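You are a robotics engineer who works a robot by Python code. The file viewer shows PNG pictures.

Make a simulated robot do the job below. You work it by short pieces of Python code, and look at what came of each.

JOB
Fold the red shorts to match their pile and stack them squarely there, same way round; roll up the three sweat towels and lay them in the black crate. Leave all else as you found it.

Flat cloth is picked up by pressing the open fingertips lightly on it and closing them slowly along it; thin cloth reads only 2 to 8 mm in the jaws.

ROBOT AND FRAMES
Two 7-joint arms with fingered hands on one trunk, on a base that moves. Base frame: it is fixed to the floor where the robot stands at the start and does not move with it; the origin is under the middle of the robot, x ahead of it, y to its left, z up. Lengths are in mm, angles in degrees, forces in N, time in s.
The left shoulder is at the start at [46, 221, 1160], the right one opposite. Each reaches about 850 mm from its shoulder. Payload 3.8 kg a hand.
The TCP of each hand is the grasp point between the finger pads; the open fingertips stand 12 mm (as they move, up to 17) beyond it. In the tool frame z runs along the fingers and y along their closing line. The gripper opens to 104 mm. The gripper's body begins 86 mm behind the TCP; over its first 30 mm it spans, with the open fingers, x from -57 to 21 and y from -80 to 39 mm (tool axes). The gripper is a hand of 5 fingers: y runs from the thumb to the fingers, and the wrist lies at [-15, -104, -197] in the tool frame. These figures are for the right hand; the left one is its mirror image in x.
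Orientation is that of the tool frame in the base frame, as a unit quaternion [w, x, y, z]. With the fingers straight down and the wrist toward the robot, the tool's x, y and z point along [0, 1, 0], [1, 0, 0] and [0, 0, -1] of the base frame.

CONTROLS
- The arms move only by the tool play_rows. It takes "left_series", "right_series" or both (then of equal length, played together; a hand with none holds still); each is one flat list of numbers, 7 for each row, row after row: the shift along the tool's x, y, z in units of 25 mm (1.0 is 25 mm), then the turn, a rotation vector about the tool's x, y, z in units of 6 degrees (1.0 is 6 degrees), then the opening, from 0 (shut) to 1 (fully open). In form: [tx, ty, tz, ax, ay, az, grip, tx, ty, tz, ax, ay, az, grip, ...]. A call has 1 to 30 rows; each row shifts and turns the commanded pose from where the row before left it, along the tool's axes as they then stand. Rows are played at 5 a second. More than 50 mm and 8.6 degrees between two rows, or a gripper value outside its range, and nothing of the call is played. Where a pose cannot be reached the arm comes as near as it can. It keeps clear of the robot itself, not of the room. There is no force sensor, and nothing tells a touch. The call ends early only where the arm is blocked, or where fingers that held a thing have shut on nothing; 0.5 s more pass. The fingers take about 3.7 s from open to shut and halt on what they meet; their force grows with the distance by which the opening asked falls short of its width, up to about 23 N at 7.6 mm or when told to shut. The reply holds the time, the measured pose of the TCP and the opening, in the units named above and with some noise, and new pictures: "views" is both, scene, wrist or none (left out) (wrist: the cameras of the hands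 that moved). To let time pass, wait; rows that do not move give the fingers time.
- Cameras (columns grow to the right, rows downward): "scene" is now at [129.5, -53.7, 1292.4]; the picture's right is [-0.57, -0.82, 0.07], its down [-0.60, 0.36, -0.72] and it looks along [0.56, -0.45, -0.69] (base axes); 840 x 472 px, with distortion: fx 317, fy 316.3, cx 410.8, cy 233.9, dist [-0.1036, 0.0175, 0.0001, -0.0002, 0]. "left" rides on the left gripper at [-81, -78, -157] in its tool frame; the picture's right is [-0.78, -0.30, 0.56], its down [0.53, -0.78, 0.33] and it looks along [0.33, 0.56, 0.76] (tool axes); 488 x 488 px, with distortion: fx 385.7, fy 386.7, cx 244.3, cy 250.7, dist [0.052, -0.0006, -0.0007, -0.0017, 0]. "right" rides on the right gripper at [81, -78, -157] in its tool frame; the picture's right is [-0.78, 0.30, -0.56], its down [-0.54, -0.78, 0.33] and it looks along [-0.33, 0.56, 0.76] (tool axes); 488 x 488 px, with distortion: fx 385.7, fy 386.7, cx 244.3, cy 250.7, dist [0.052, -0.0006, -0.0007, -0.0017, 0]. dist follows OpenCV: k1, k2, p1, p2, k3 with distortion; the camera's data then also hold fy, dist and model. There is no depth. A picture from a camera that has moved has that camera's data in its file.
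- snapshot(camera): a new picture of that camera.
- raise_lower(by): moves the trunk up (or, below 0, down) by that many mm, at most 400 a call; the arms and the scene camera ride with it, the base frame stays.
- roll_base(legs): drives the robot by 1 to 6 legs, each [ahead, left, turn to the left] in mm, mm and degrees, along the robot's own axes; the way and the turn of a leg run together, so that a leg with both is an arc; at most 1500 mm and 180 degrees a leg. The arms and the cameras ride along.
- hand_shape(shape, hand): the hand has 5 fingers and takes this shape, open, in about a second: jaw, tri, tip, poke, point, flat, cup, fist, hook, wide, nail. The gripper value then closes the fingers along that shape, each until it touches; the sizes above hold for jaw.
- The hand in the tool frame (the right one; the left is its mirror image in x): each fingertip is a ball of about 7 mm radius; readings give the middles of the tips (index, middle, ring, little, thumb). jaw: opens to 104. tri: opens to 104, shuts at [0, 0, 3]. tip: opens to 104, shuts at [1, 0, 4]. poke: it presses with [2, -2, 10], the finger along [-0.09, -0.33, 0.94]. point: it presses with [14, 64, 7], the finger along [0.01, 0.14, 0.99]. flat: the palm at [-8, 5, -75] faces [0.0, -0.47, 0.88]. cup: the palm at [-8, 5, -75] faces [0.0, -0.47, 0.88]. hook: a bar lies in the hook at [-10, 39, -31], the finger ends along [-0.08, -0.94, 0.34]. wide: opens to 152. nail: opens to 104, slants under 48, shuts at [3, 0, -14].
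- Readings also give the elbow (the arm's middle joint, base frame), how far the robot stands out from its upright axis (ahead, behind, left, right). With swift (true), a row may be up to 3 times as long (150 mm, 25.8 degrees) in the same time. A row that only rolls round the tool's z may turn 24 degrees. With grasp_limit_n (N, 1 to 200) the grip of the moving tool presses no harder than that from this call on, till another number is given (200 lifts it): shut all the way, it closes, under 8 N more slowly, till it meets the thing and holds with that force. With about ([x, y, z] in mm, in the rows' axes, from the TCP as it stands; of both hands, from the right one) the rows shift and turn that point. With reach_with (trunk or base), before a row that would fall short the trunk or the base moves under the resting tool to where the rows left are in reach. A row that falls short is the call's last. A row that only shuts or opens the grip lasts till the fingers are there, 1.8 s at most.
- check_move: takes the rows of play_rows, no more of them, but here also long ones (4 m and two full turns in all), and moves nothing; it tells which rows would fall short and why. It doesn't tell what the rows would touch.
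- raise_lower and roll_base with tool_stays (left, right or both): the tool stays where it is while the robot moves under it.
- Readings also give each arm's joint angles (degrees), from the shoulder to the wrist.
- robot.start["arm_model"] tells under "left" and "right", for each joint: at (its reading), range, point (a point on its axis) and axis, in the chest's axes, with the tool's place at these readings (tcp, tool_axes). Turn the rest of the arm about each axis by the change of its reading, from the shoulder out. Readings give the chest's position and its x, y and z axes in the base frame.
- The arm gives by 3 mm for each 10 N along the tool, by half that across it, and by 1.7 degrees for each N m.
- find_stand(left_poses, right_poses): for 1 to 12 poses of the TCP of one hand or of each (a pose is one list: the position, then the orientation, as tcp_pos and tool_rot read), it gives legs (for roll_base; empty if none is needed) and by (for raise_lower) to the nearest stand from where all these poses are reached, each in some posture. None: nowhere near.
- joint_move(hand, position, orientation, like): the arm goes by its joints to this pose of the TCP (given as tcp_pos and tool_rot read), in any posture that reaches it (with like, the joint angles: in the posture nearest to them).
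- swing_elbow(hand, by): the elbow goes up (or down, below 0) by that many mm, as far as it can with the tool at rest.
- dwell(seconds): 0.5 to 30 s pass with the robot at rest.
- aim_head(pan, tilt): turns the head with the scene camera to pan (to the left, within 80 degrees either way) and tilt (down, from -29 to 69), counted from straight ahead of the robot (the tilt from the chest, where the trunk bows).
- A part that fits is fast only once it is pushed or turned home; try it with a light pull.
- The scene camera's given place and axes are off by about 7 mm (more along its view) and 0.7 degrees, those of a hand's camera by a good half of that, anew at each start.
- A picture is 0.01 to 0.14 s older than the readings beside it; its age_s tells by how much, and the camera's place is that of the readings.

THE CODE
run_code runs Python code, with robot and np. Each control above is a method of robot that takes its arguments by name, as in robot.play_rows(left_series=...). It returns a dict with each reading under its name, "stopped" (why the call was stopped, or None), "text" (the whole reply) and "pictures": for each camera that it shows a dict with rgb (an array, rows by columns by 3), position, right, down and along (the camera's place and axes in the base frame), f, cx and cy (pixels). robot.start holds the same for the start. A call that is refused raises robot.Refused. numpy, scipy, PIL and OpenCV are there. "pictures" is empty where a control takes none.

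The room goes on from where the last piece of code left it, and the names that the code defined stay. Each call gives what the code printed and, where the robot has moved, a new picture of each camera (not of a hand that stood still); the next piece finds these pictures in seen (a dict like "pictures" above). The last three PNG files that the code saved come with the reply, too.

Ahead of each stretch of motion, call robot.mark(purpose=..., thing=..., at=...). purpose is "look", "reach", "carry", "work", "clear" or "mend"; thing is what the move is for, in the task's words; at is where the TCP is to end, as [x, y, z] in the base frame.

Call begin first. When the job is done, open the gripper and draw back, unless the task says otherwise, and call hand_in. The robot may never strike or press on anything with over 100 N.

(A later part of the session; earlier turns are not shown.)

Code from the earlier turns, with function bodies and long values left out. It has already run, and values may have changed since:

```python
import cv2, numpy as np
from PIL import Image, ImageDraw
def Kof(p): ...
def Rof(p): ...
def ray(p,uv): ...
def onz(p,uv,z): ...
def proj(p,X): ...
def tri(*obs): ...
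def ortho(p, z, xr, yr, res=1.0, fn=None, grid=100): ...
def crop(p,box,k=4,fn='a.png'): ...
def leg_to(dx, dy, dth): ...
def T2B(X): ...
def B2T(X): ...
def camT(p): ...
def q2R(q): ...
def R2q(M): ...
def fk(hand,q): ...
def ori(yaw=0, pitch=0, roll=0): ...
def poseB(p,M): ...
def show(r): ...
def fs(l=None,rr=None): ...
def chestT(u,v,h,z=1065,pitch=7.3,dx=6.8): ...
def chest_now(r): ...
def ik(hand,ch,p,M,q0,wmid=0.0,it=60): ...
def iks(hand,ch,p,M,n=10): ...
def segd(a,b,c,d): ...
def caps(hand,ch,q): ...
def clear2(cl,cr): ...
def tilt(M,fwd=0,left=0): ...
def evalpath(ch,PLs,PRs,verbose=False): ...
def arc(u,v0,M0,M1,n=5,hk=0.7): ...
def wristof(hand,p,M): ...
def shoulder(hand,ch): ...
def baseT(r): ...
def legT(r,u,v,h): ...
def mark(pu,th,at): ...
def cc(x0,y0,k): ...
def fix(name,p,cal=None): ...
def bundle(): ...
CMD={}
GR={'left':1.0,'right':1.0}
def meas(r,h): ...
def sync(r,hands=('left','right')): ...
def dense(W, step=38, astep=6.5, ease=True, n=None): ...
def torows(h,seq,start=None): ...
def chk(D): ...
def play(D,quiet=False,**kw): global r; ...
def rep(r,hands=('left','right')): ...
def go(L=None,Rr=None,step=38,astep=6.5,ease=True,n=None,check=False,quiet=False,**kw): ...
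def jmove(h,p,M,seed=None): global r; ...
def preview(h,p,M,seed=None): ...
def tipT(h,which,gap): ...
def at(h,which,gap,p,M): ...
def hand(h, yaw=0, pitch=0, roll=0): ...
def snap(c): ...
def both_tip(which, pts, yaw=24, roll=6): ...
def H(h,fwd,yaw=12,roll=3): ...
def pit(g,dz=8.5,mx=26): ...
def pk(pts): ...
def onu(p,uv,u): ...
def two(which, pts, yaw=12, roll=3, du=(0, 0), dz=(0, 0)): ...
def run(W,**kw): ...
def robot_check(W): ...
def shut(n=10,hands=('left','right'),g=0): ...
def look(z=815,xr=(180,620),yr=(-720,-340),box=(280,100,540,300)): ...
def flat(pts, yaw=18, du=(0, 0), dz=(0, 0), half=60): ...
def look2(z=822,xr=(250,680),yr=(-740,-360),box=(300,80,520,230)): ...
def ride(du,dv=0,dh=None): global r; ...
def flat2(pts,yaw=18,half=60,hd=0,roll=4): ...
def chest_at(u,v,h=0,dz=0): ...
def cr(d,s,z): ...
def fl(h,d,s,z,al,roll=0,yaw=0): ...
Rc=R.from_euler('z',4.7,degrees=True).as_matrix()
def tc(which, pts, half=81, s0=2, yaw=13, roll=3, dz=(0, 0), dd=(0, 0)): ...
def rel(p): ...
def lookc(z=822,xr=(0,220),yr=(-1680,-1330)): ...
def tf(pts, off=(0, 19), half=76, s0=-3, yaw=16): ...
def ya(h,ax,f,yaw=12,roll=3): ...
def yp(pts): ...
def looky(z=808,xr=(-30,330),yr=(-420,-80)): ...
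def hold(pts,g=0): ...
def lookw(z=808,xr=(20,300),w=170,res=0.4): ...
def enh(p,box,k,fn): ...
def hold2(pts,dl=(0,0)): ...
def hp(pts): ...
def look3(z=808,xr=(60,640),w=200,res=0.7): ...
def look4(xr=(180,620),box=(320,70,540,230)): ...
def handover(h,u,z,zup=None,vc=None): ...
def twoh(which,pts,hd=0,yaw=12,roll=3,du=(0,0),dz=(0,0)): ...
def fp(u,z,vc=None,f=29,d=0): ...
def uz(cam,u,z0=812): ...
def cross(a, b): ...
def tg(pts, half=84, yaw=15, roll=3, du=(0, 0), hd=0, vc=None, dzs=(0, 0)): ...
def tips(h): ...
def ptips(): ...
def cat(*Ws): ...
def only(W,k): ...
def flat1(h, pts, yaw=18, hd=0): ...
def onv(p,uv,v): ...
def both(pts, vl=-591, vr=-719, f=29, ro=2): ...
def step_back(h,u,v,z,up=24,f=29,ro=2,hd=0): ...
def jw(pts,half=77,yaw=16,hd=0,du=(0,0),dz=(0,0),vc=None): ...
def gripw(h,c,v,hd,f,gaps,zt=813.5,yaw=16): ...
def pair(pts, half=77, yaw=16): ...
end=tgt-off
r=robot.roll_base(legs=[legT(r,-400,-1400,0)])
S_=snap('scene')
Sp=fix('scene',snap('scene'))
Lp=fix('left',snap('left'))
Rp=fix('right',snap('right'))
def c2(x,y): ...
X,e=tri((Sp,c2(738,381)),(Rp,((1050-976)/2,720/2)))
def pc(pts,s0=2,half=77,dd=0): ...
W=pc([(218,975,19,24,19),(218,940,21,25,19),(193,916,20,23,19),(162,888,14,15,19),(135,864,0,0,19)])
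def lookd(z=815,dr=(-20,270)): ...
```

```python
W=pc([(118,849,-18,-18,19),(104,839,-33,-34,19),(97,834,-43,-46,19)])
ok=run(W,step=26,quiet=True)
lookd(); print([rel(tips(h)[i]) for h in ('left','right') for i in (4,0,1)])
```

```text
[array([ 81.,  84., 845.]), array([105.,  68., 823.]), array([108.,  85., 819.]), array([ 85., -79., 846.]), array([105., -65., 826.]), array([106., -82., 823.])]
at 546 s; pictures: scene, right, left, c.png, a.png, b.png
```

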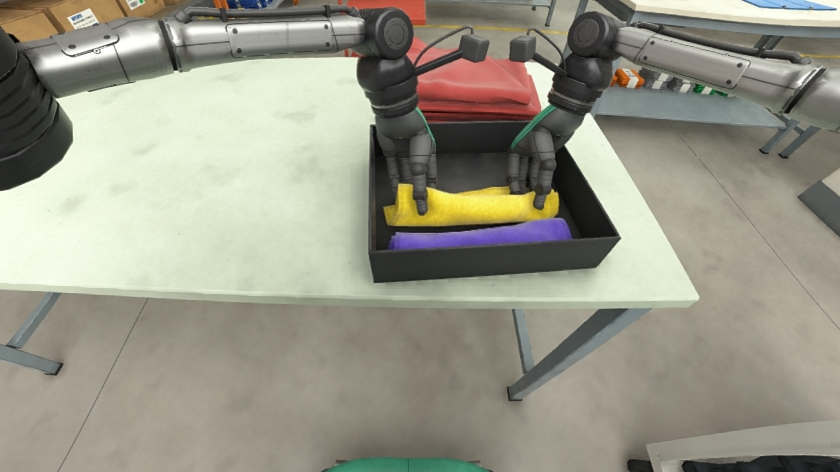

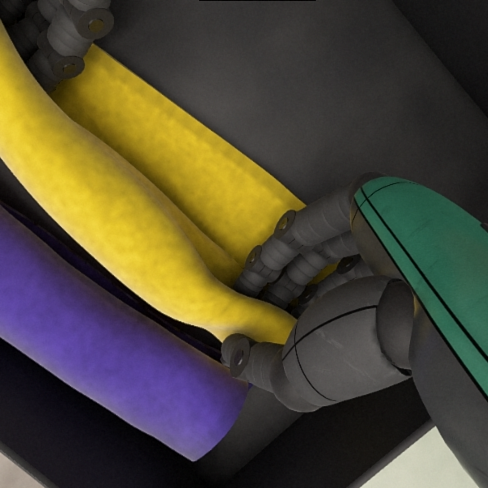

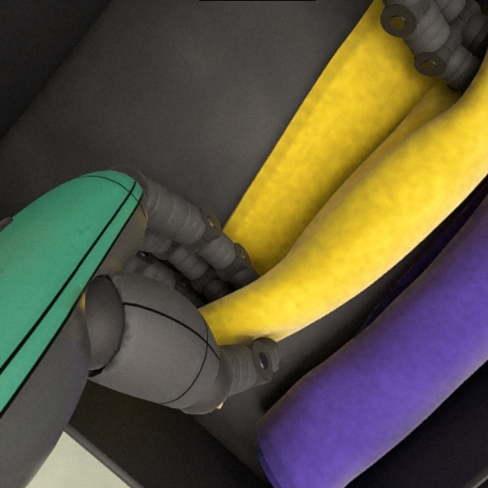

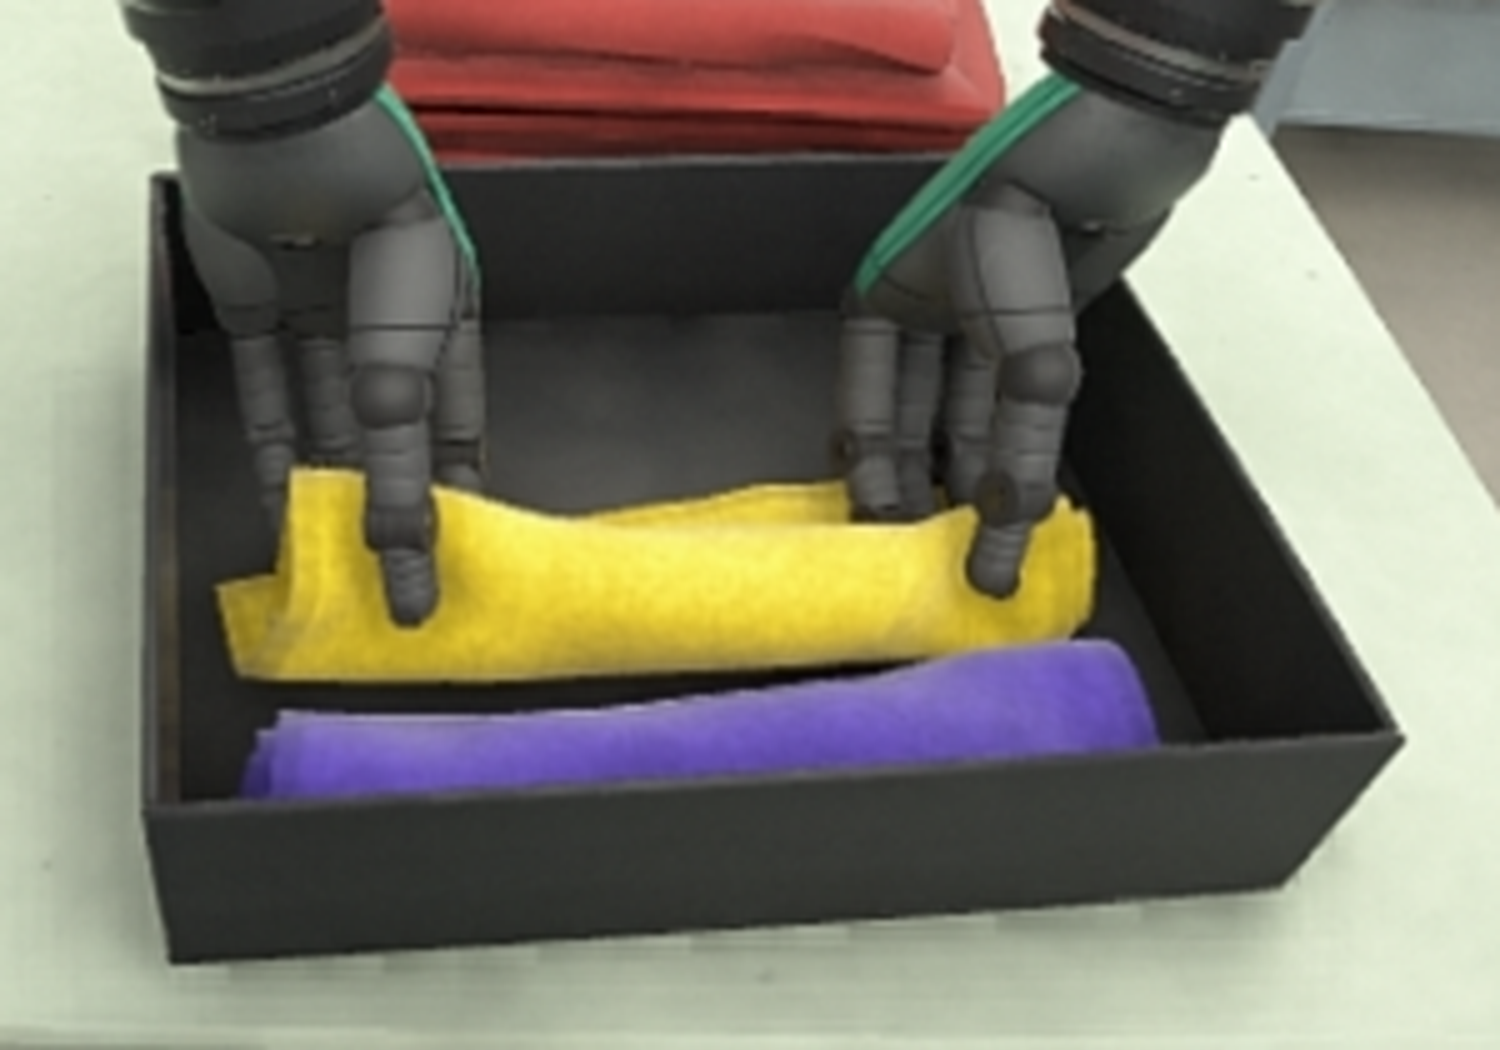

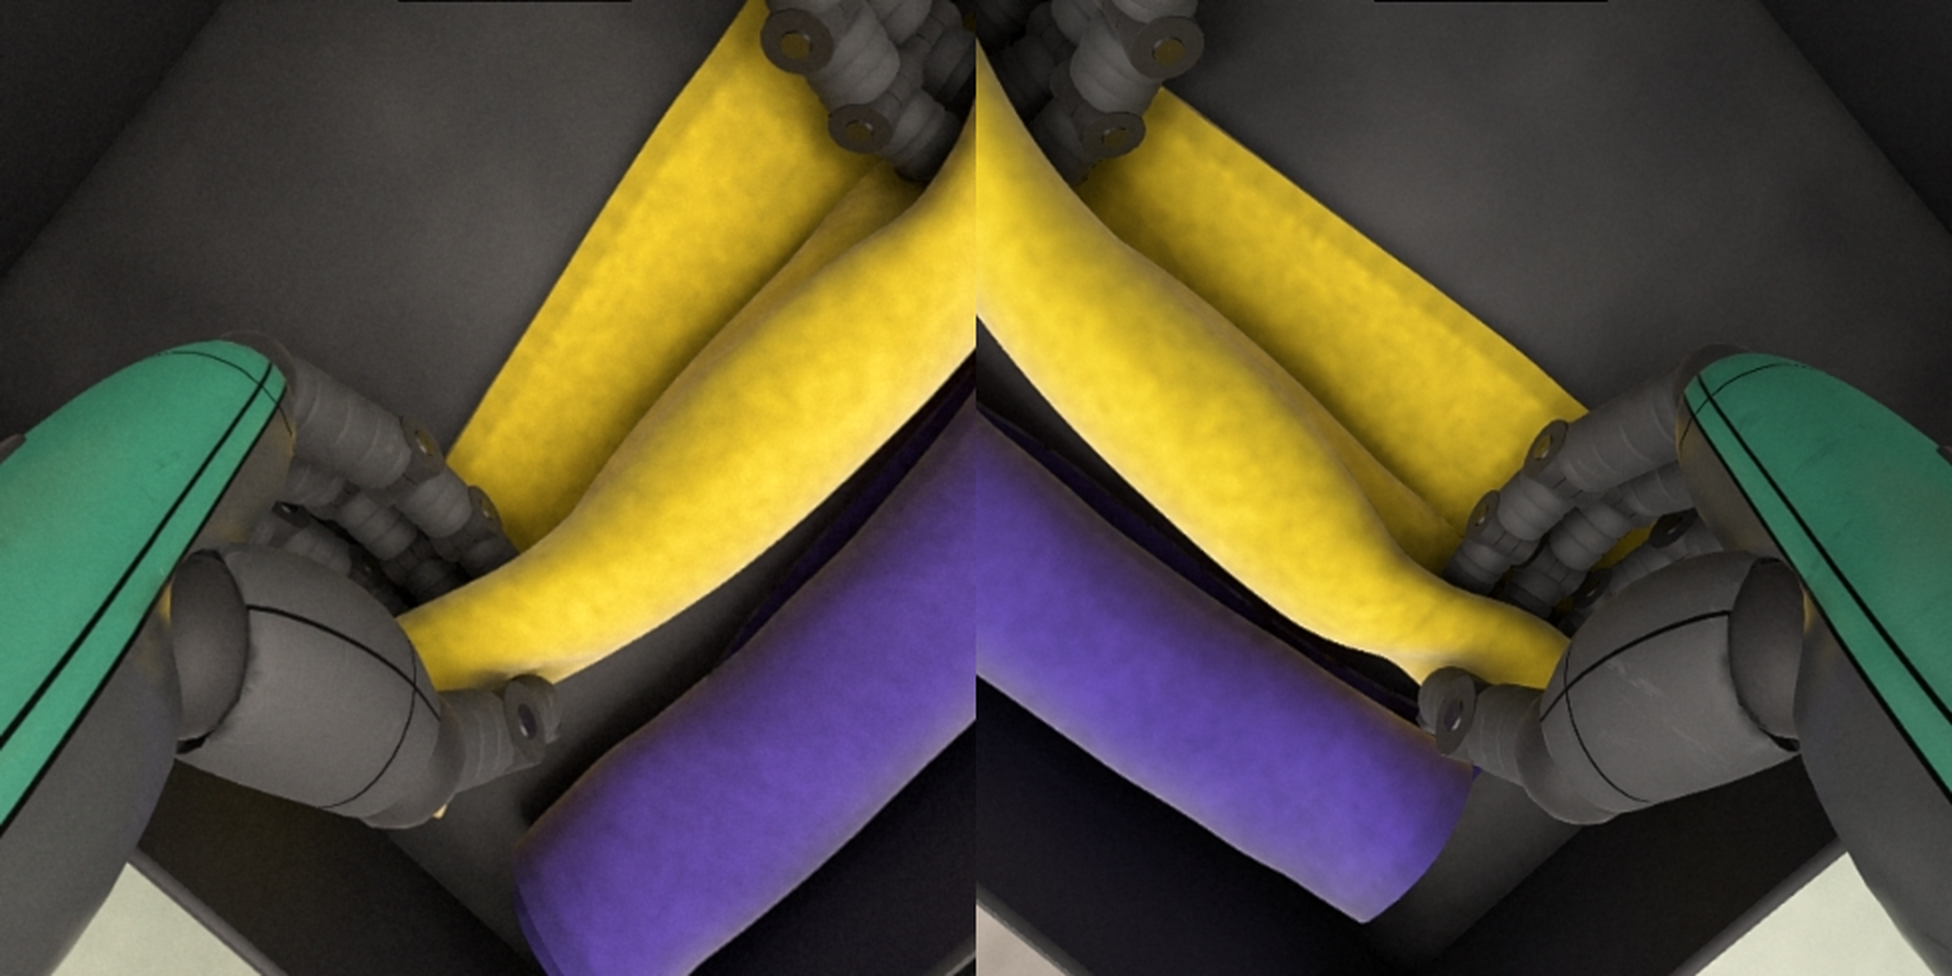

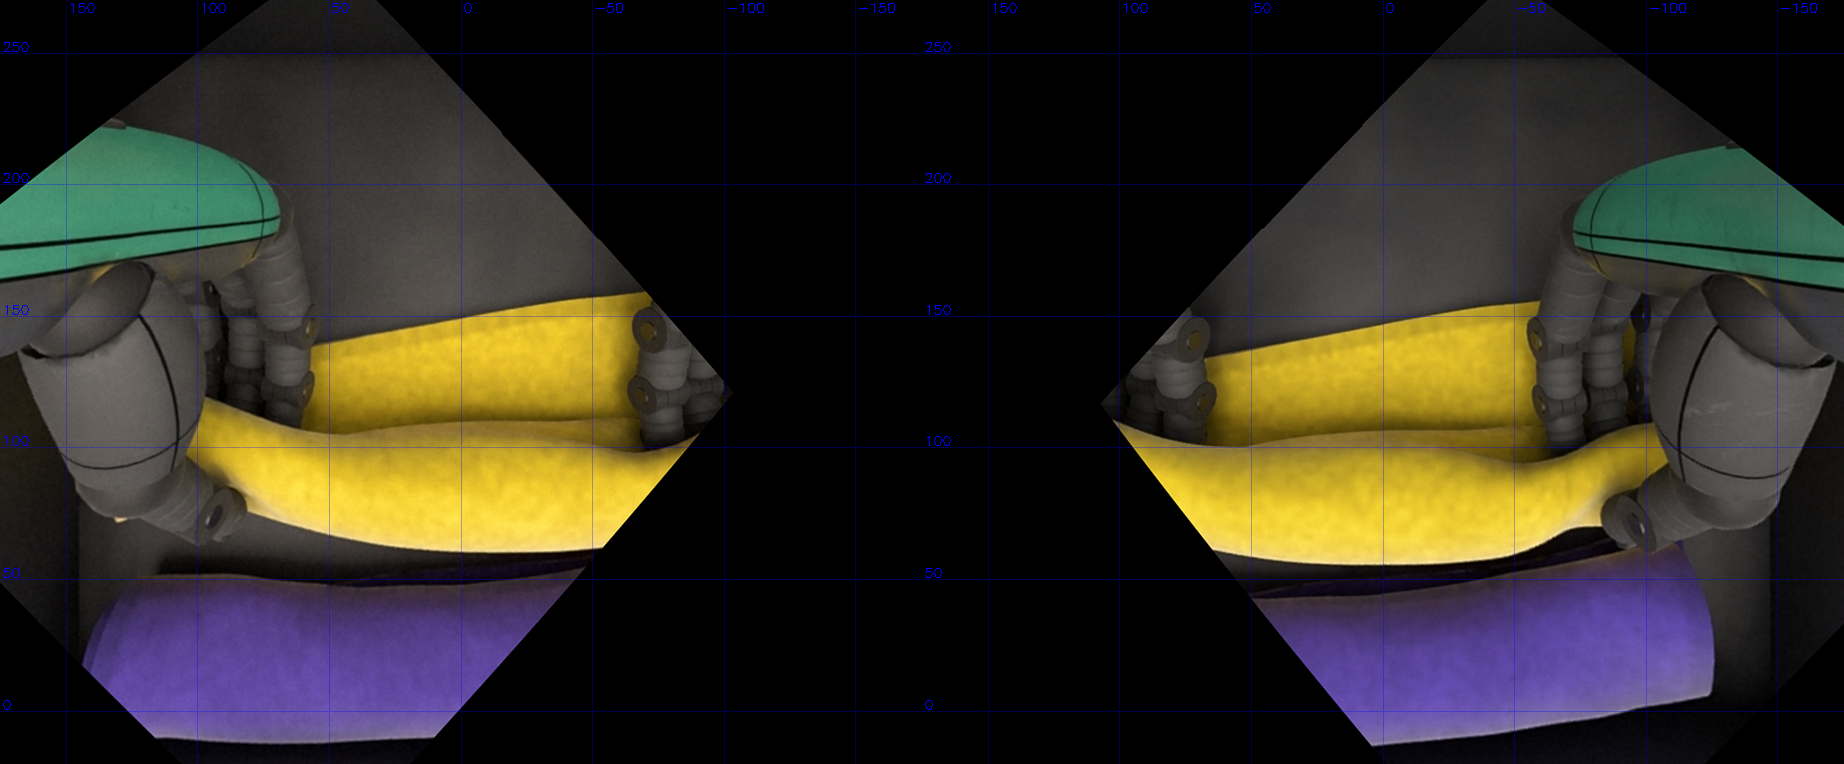

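```python
def tgc(h,pts,s,yaw=16):
    # crate frame: (thumb d, thumb z, finger d, finger z)
    out=[]
    for td,tz,fd,fz in pts:
        pit=np.degrees(np.arctan2(fz-tz,fd-td)); g=min(104,np.hypot(fd-td,fz-tz)/np.cos(np.radians(yaw))-14)
        out.append(at(h,'thumb',g,cr(td,s,tz),ya(h,4.7,pit,yaw,3)))
    return out
WL=tgc('left',[(90,849,124,824),(100,851,138,825),(111,850,150,825),(121,846,160,825)],84)
WR=tgc('right',[(95,851,128,825),(109,853,150,821),(126,851,158,821),(140,845,176,824)],-79)
mark('work','yellow sweat towel',WL[-1][0])
ok=run(dict(L=WL,Rr=WR),step=14,astep=5,quiet=True)
lookd(); print([rel(tips(h)[i]) for h in ('left','right') for i in (4,0,1)])
```

```text
[array([120.,  84., 847.]), array([159.,  65., 825.]), array([163.,  82., 823.]), array([143., -78., 843.]), array([171., -62., 826.]), array([176., -78., 823.])]
at 549 s; pictures: scene, right, left, c.png, a.png, b.png
```

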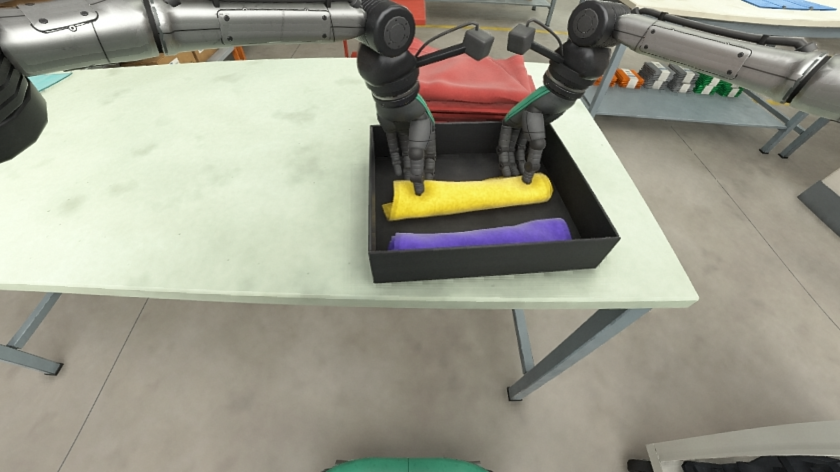

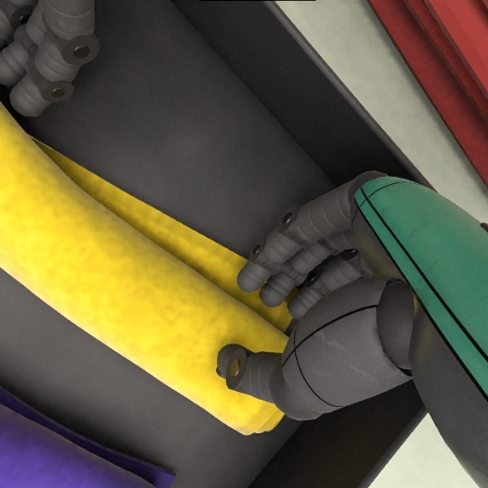

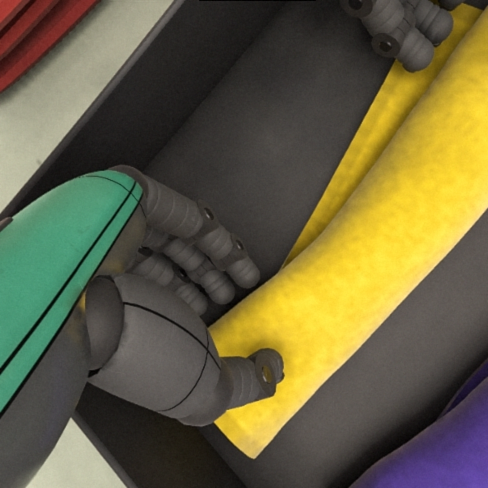

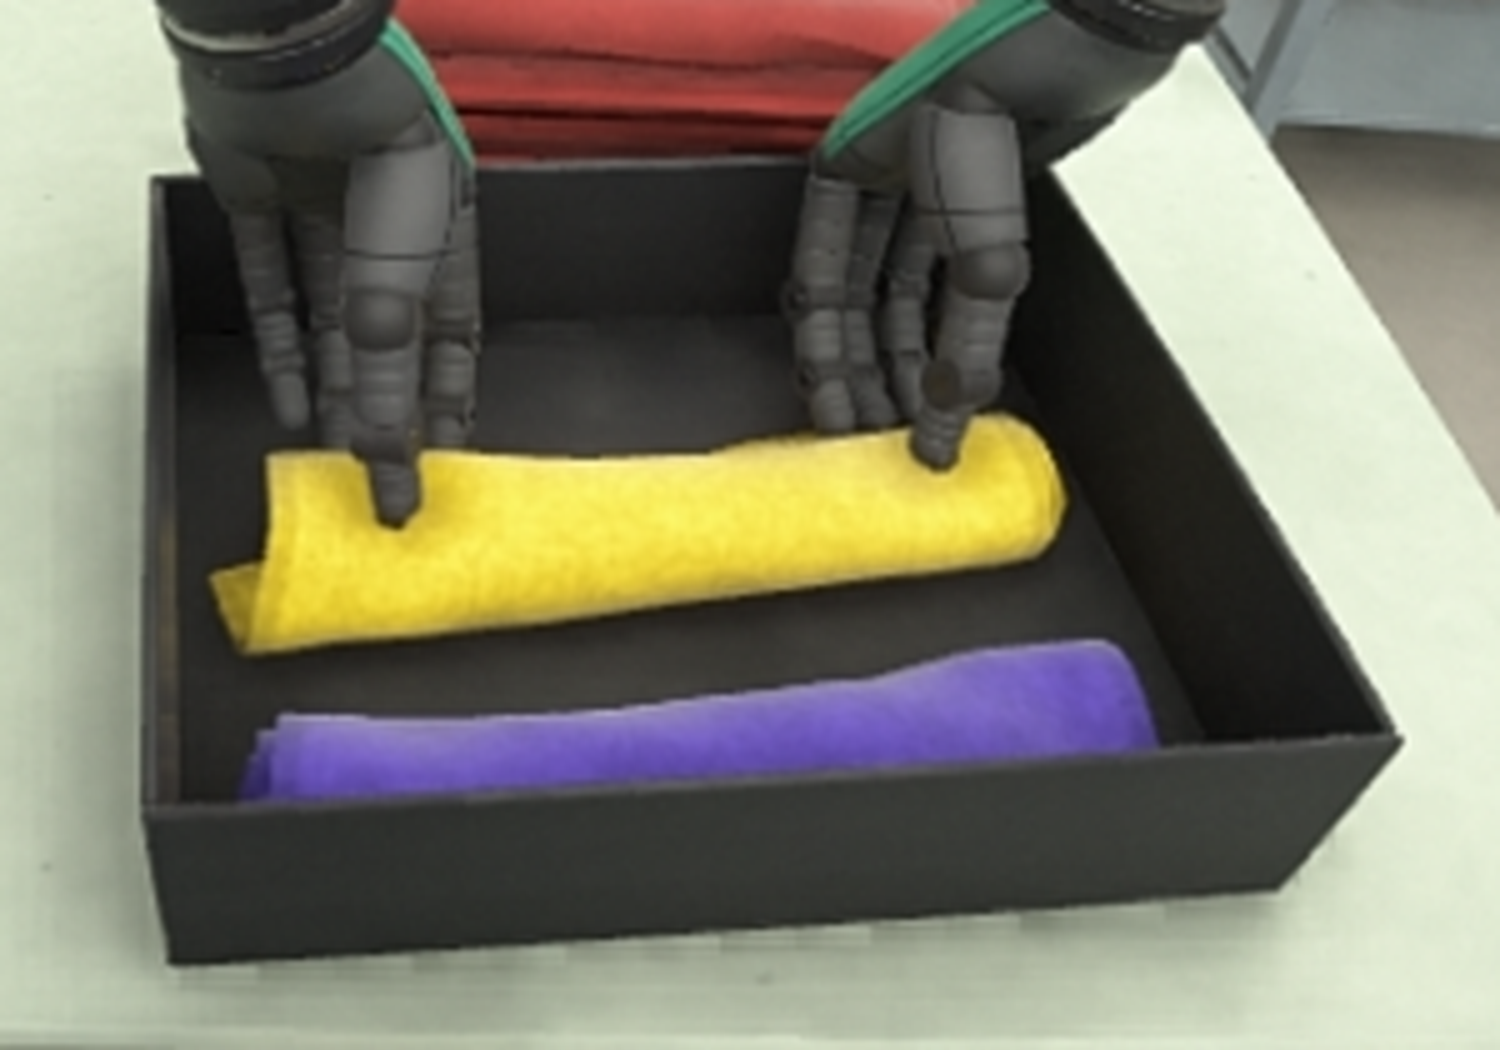

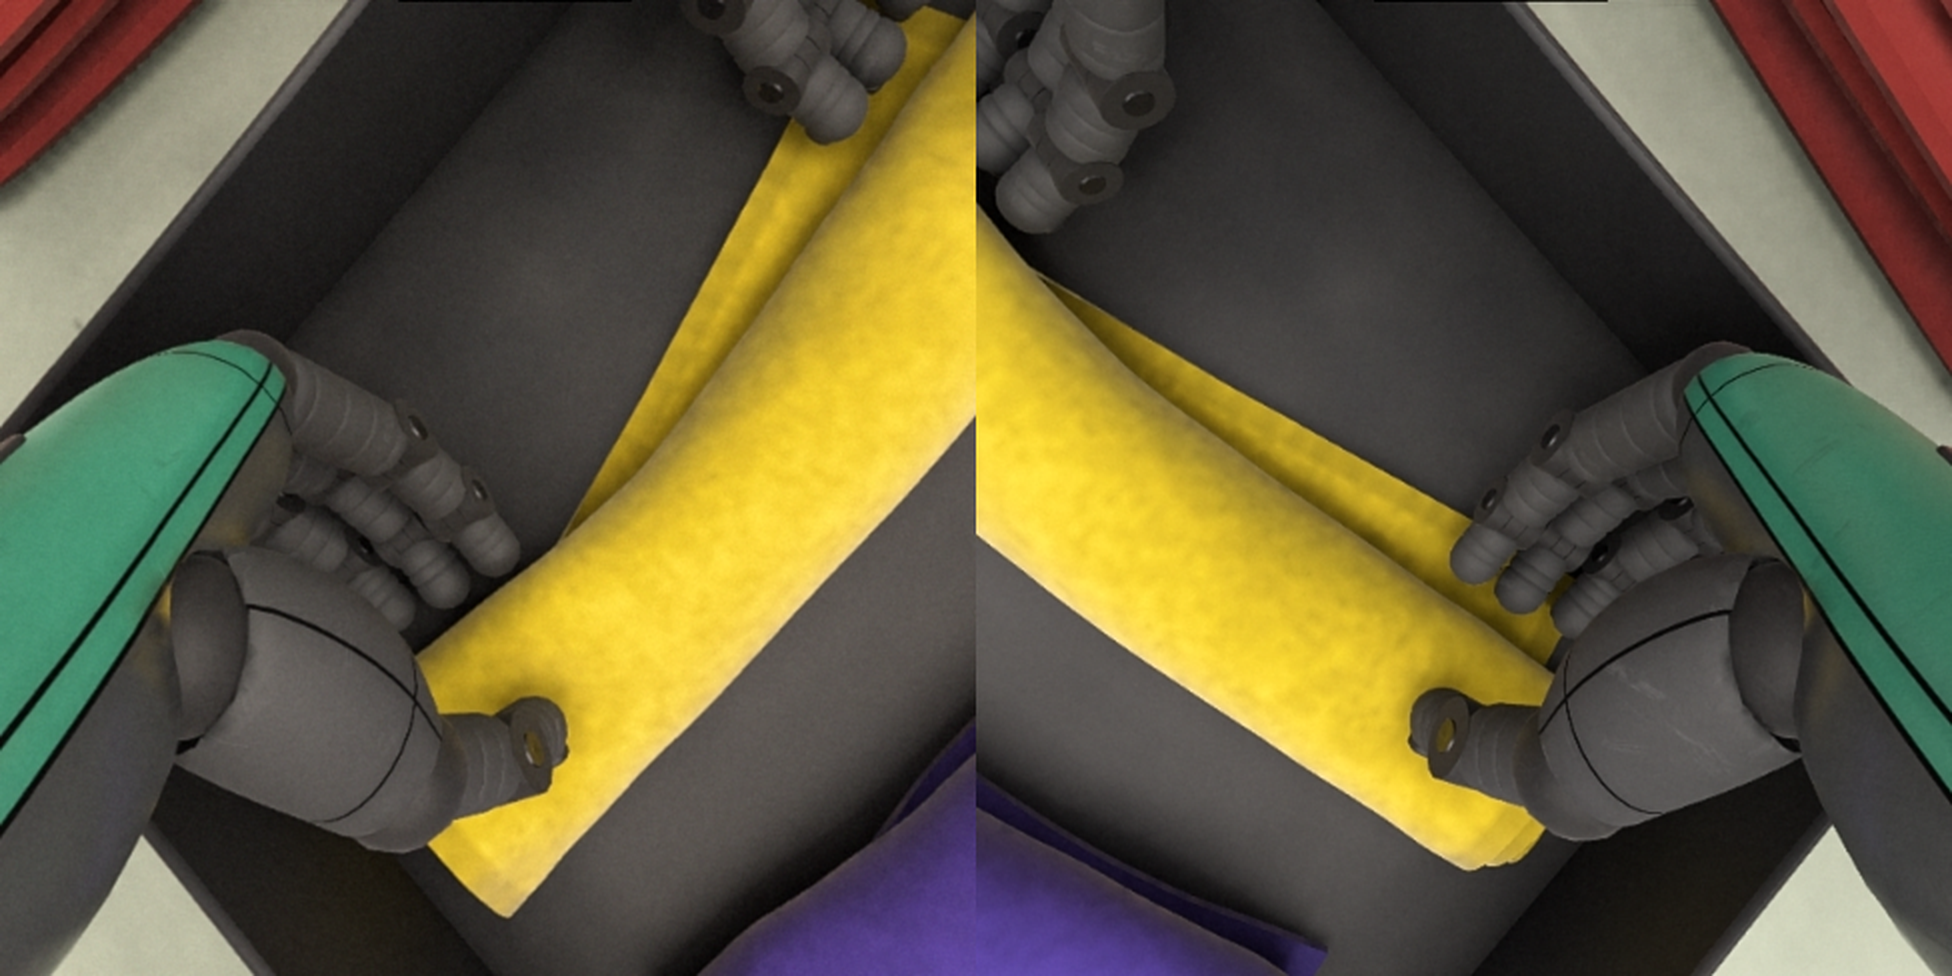

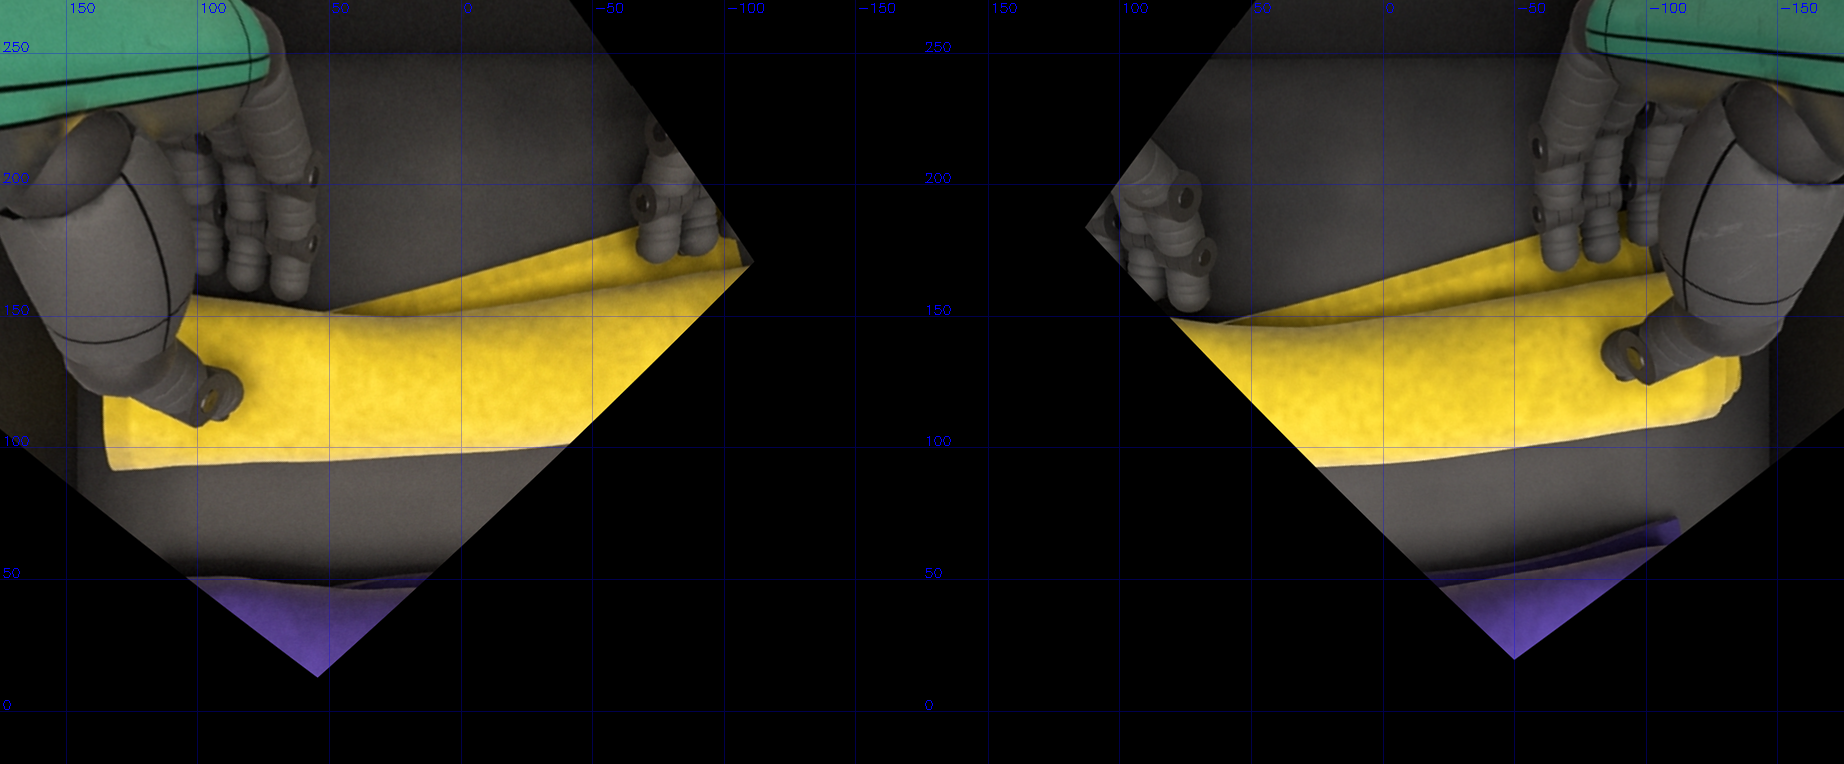

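```python
L0,ML=CMD['left']; R0_,MR=CMD['right']; fw=Rc[:,0]; up=np.array([0,0,1.])
gl=GR['left']*104; gr=GR['right']*104
mark('carry','yellow sweat towel',L0-31*fw)
ok=run(dict(L=[(L0-31*fw-2*up,ML,gl)],Rr=[(R0_-33*fw-1*up,MR,gr)]),step=12,quiet=True)
WL=tgc('left',[(89,856,139,835),(92,884,152,868),(96,925,166,918)],84)
WR=tgc('right',[(108,855,155,837),(106,884,166,868),(102,925,172,918)],-79)
mark('clear','yellow sweat towel',WL[-1][0])
if ok: run(dict(L=WL,Rr=WR),step=24,quiet=True)
lookd()
```

```text
at 553 s; pictures: scene, right, left, c.png, a.png, b.png
```

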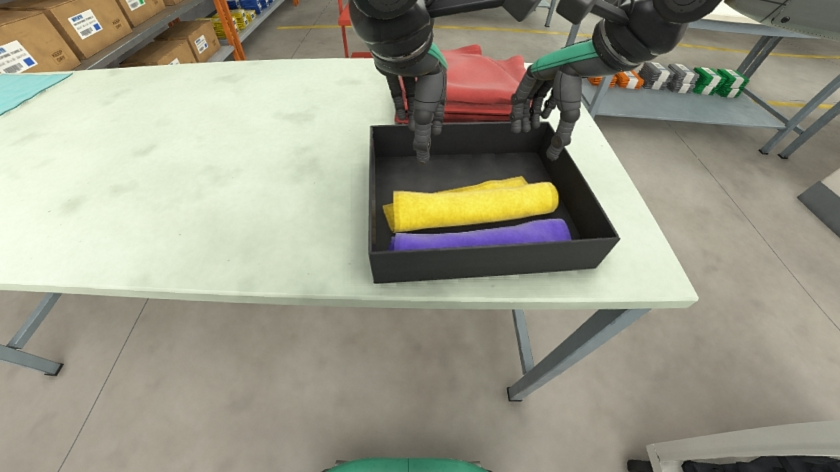

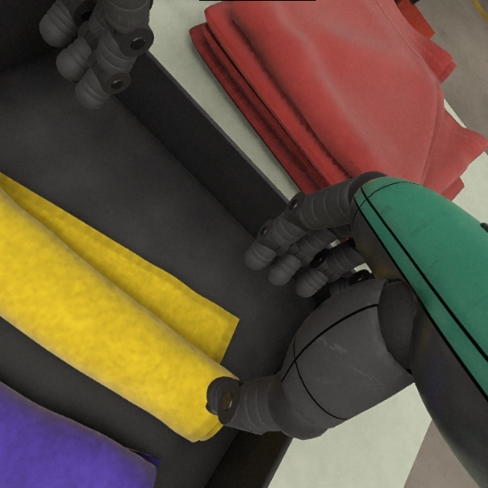

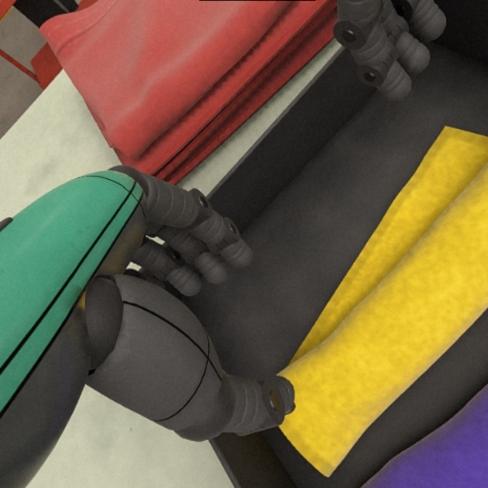

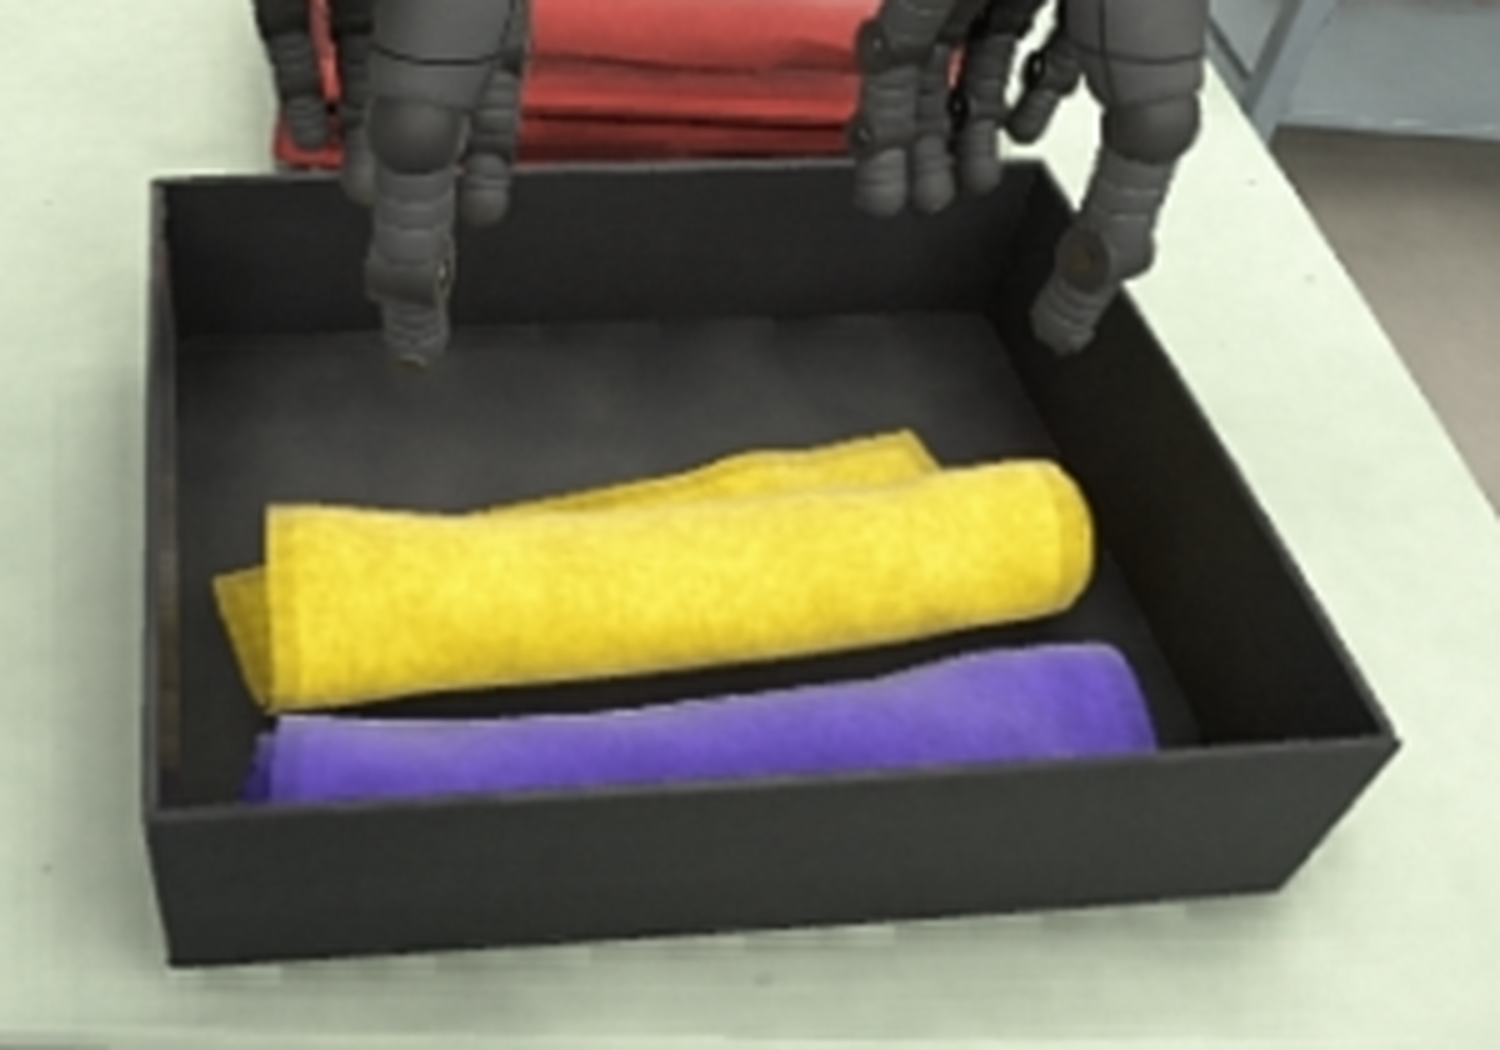

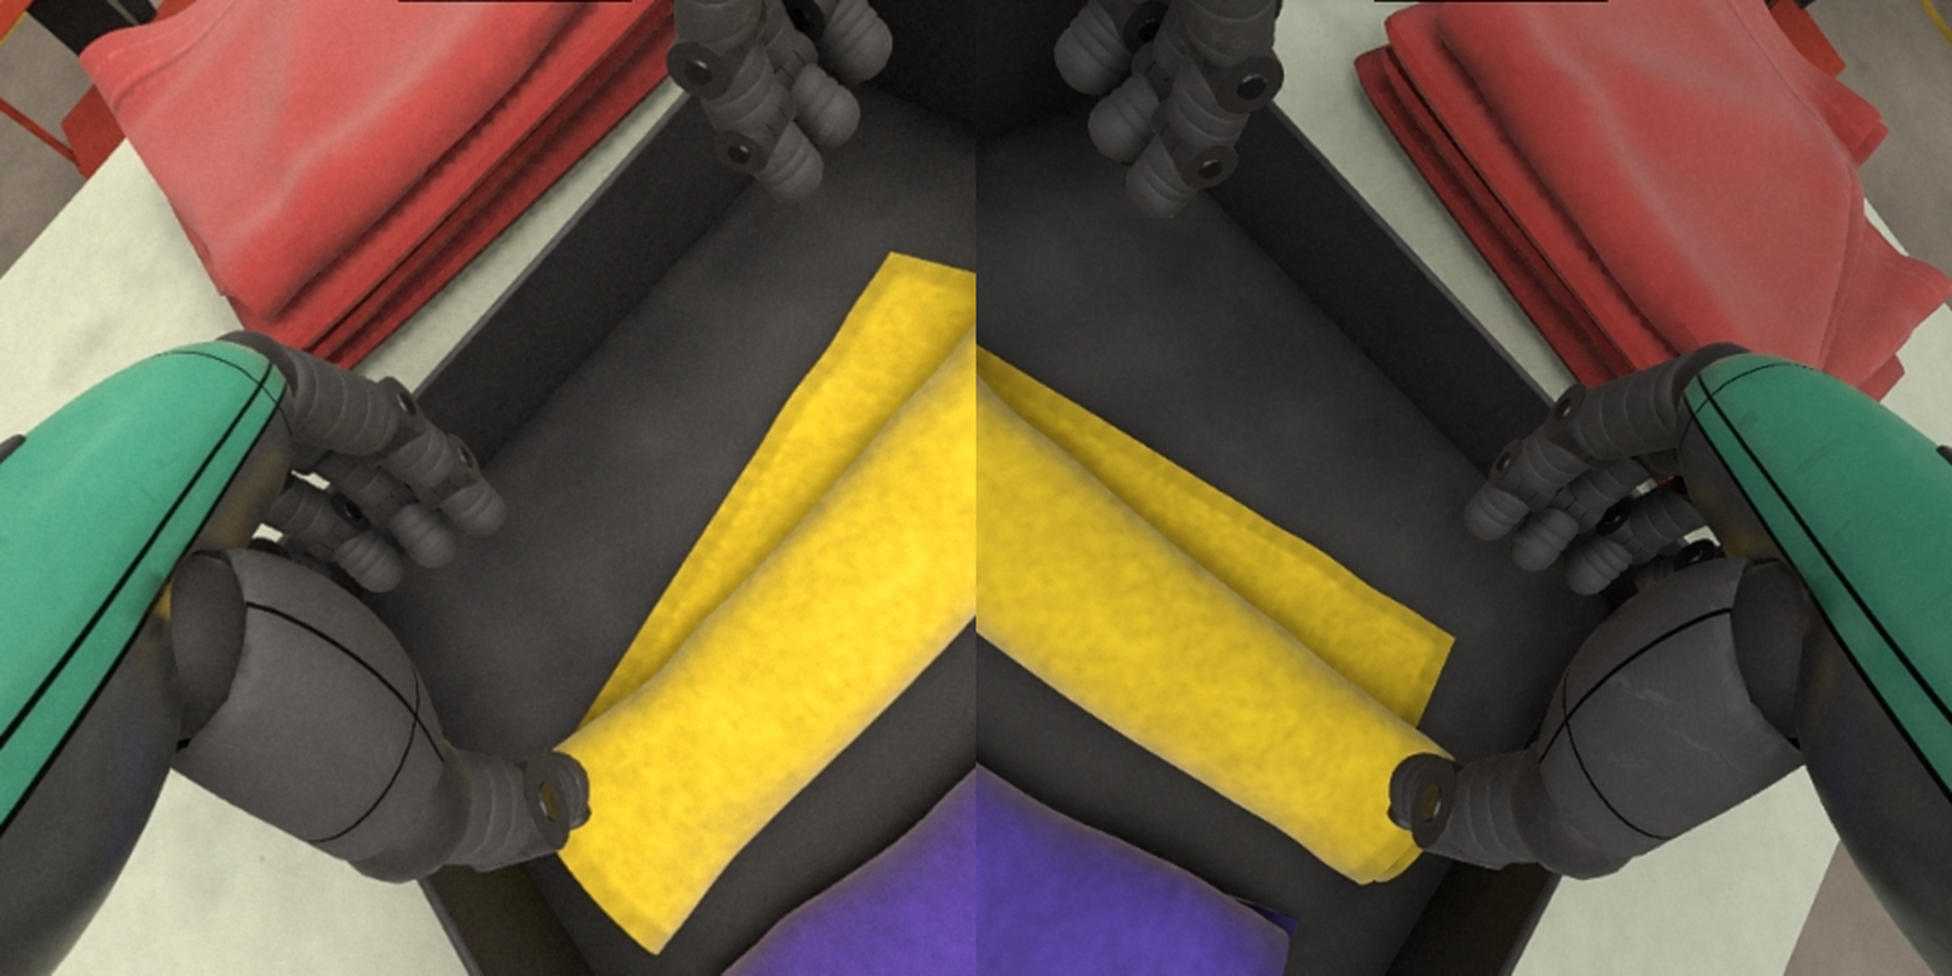

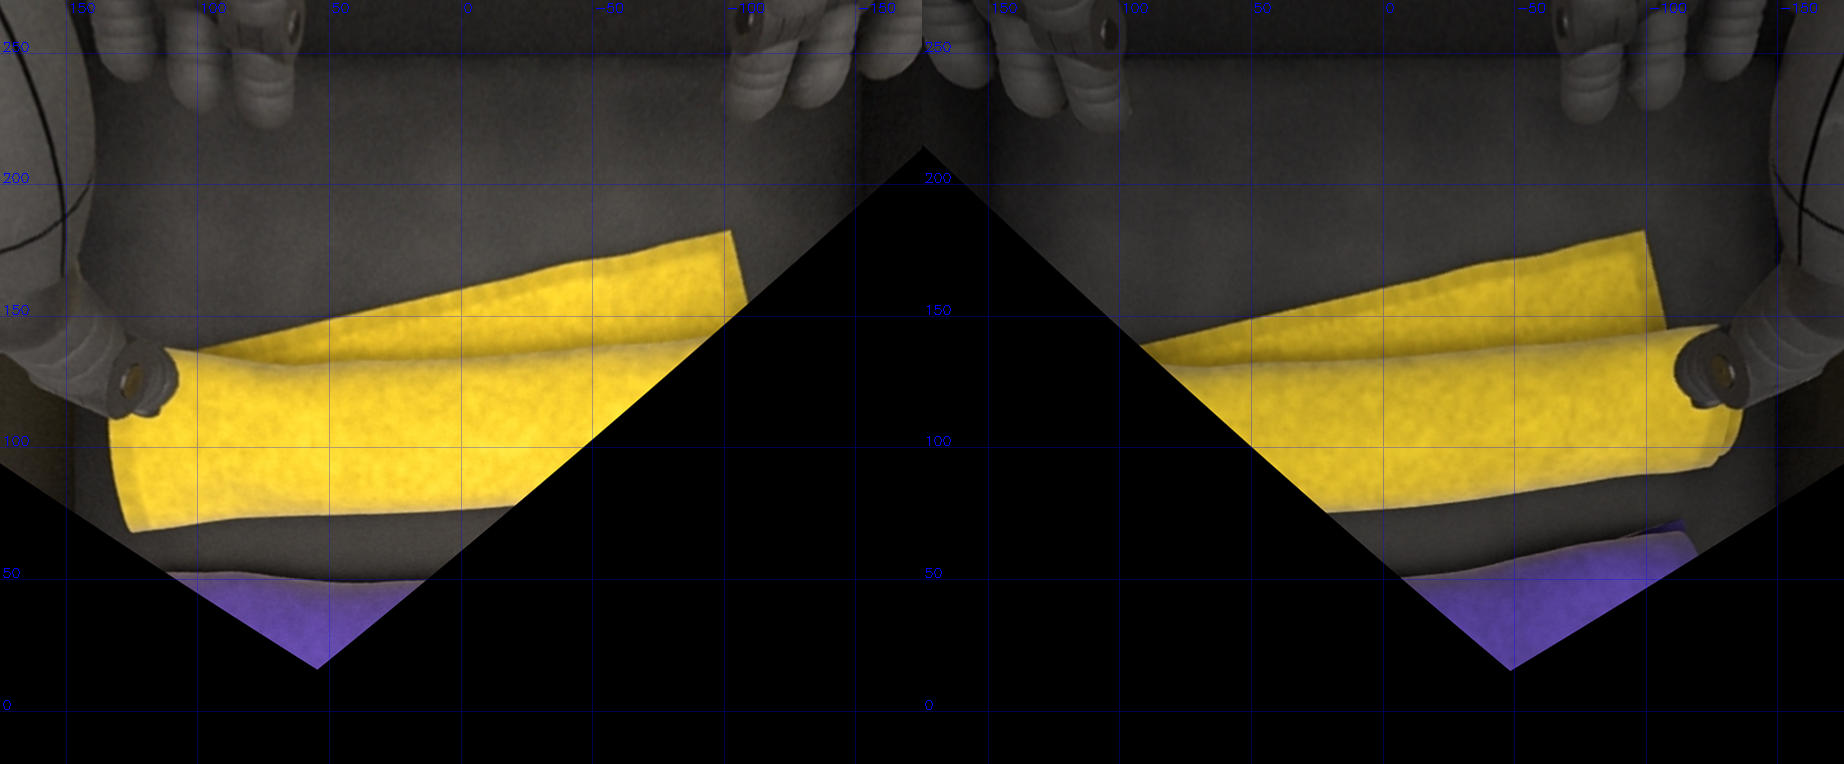

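```python
WR=tgc('right',[(84,880,172,876),(76,845,171,838),(75,824,170,818.5),(83,826,170,818.5),(97,837,170,818.5),(113,848,170,818.5),(129,854,170,818.5)],-84)
def jc(h,pts,s,yaw=16): return [(cr(d,s,z),ya(h,4.7,f,yaw,3),g) for d,z,f,g in pts]
WL=jc('left',[(130,920,0,64),(129,914,4,68),(128,908,8,72),(128,903,11,74),(127,898,14,76),(127,894,17,78),(126,890,20,78)],80)
mark('mend','yellow sweat towel',WR[-1][0])
ok=run(dict(L=WL,Rr=WR),step=22,astep=5,quiet=True)
lookd(); print([rel(tips(h)[i]) for h in ('left','right') for i in (4,0,1)])
```

```text
[array([ 84.,  93., 871.]), array([167.,  61., 900.]), array([171.,  77., 901.]), array([128., -84., 856.]), array([168., -63., 821.]), array([171., -79., 817.])]
at 557 s; pictures: scene, right, left, c.png, a.png, b.png
```

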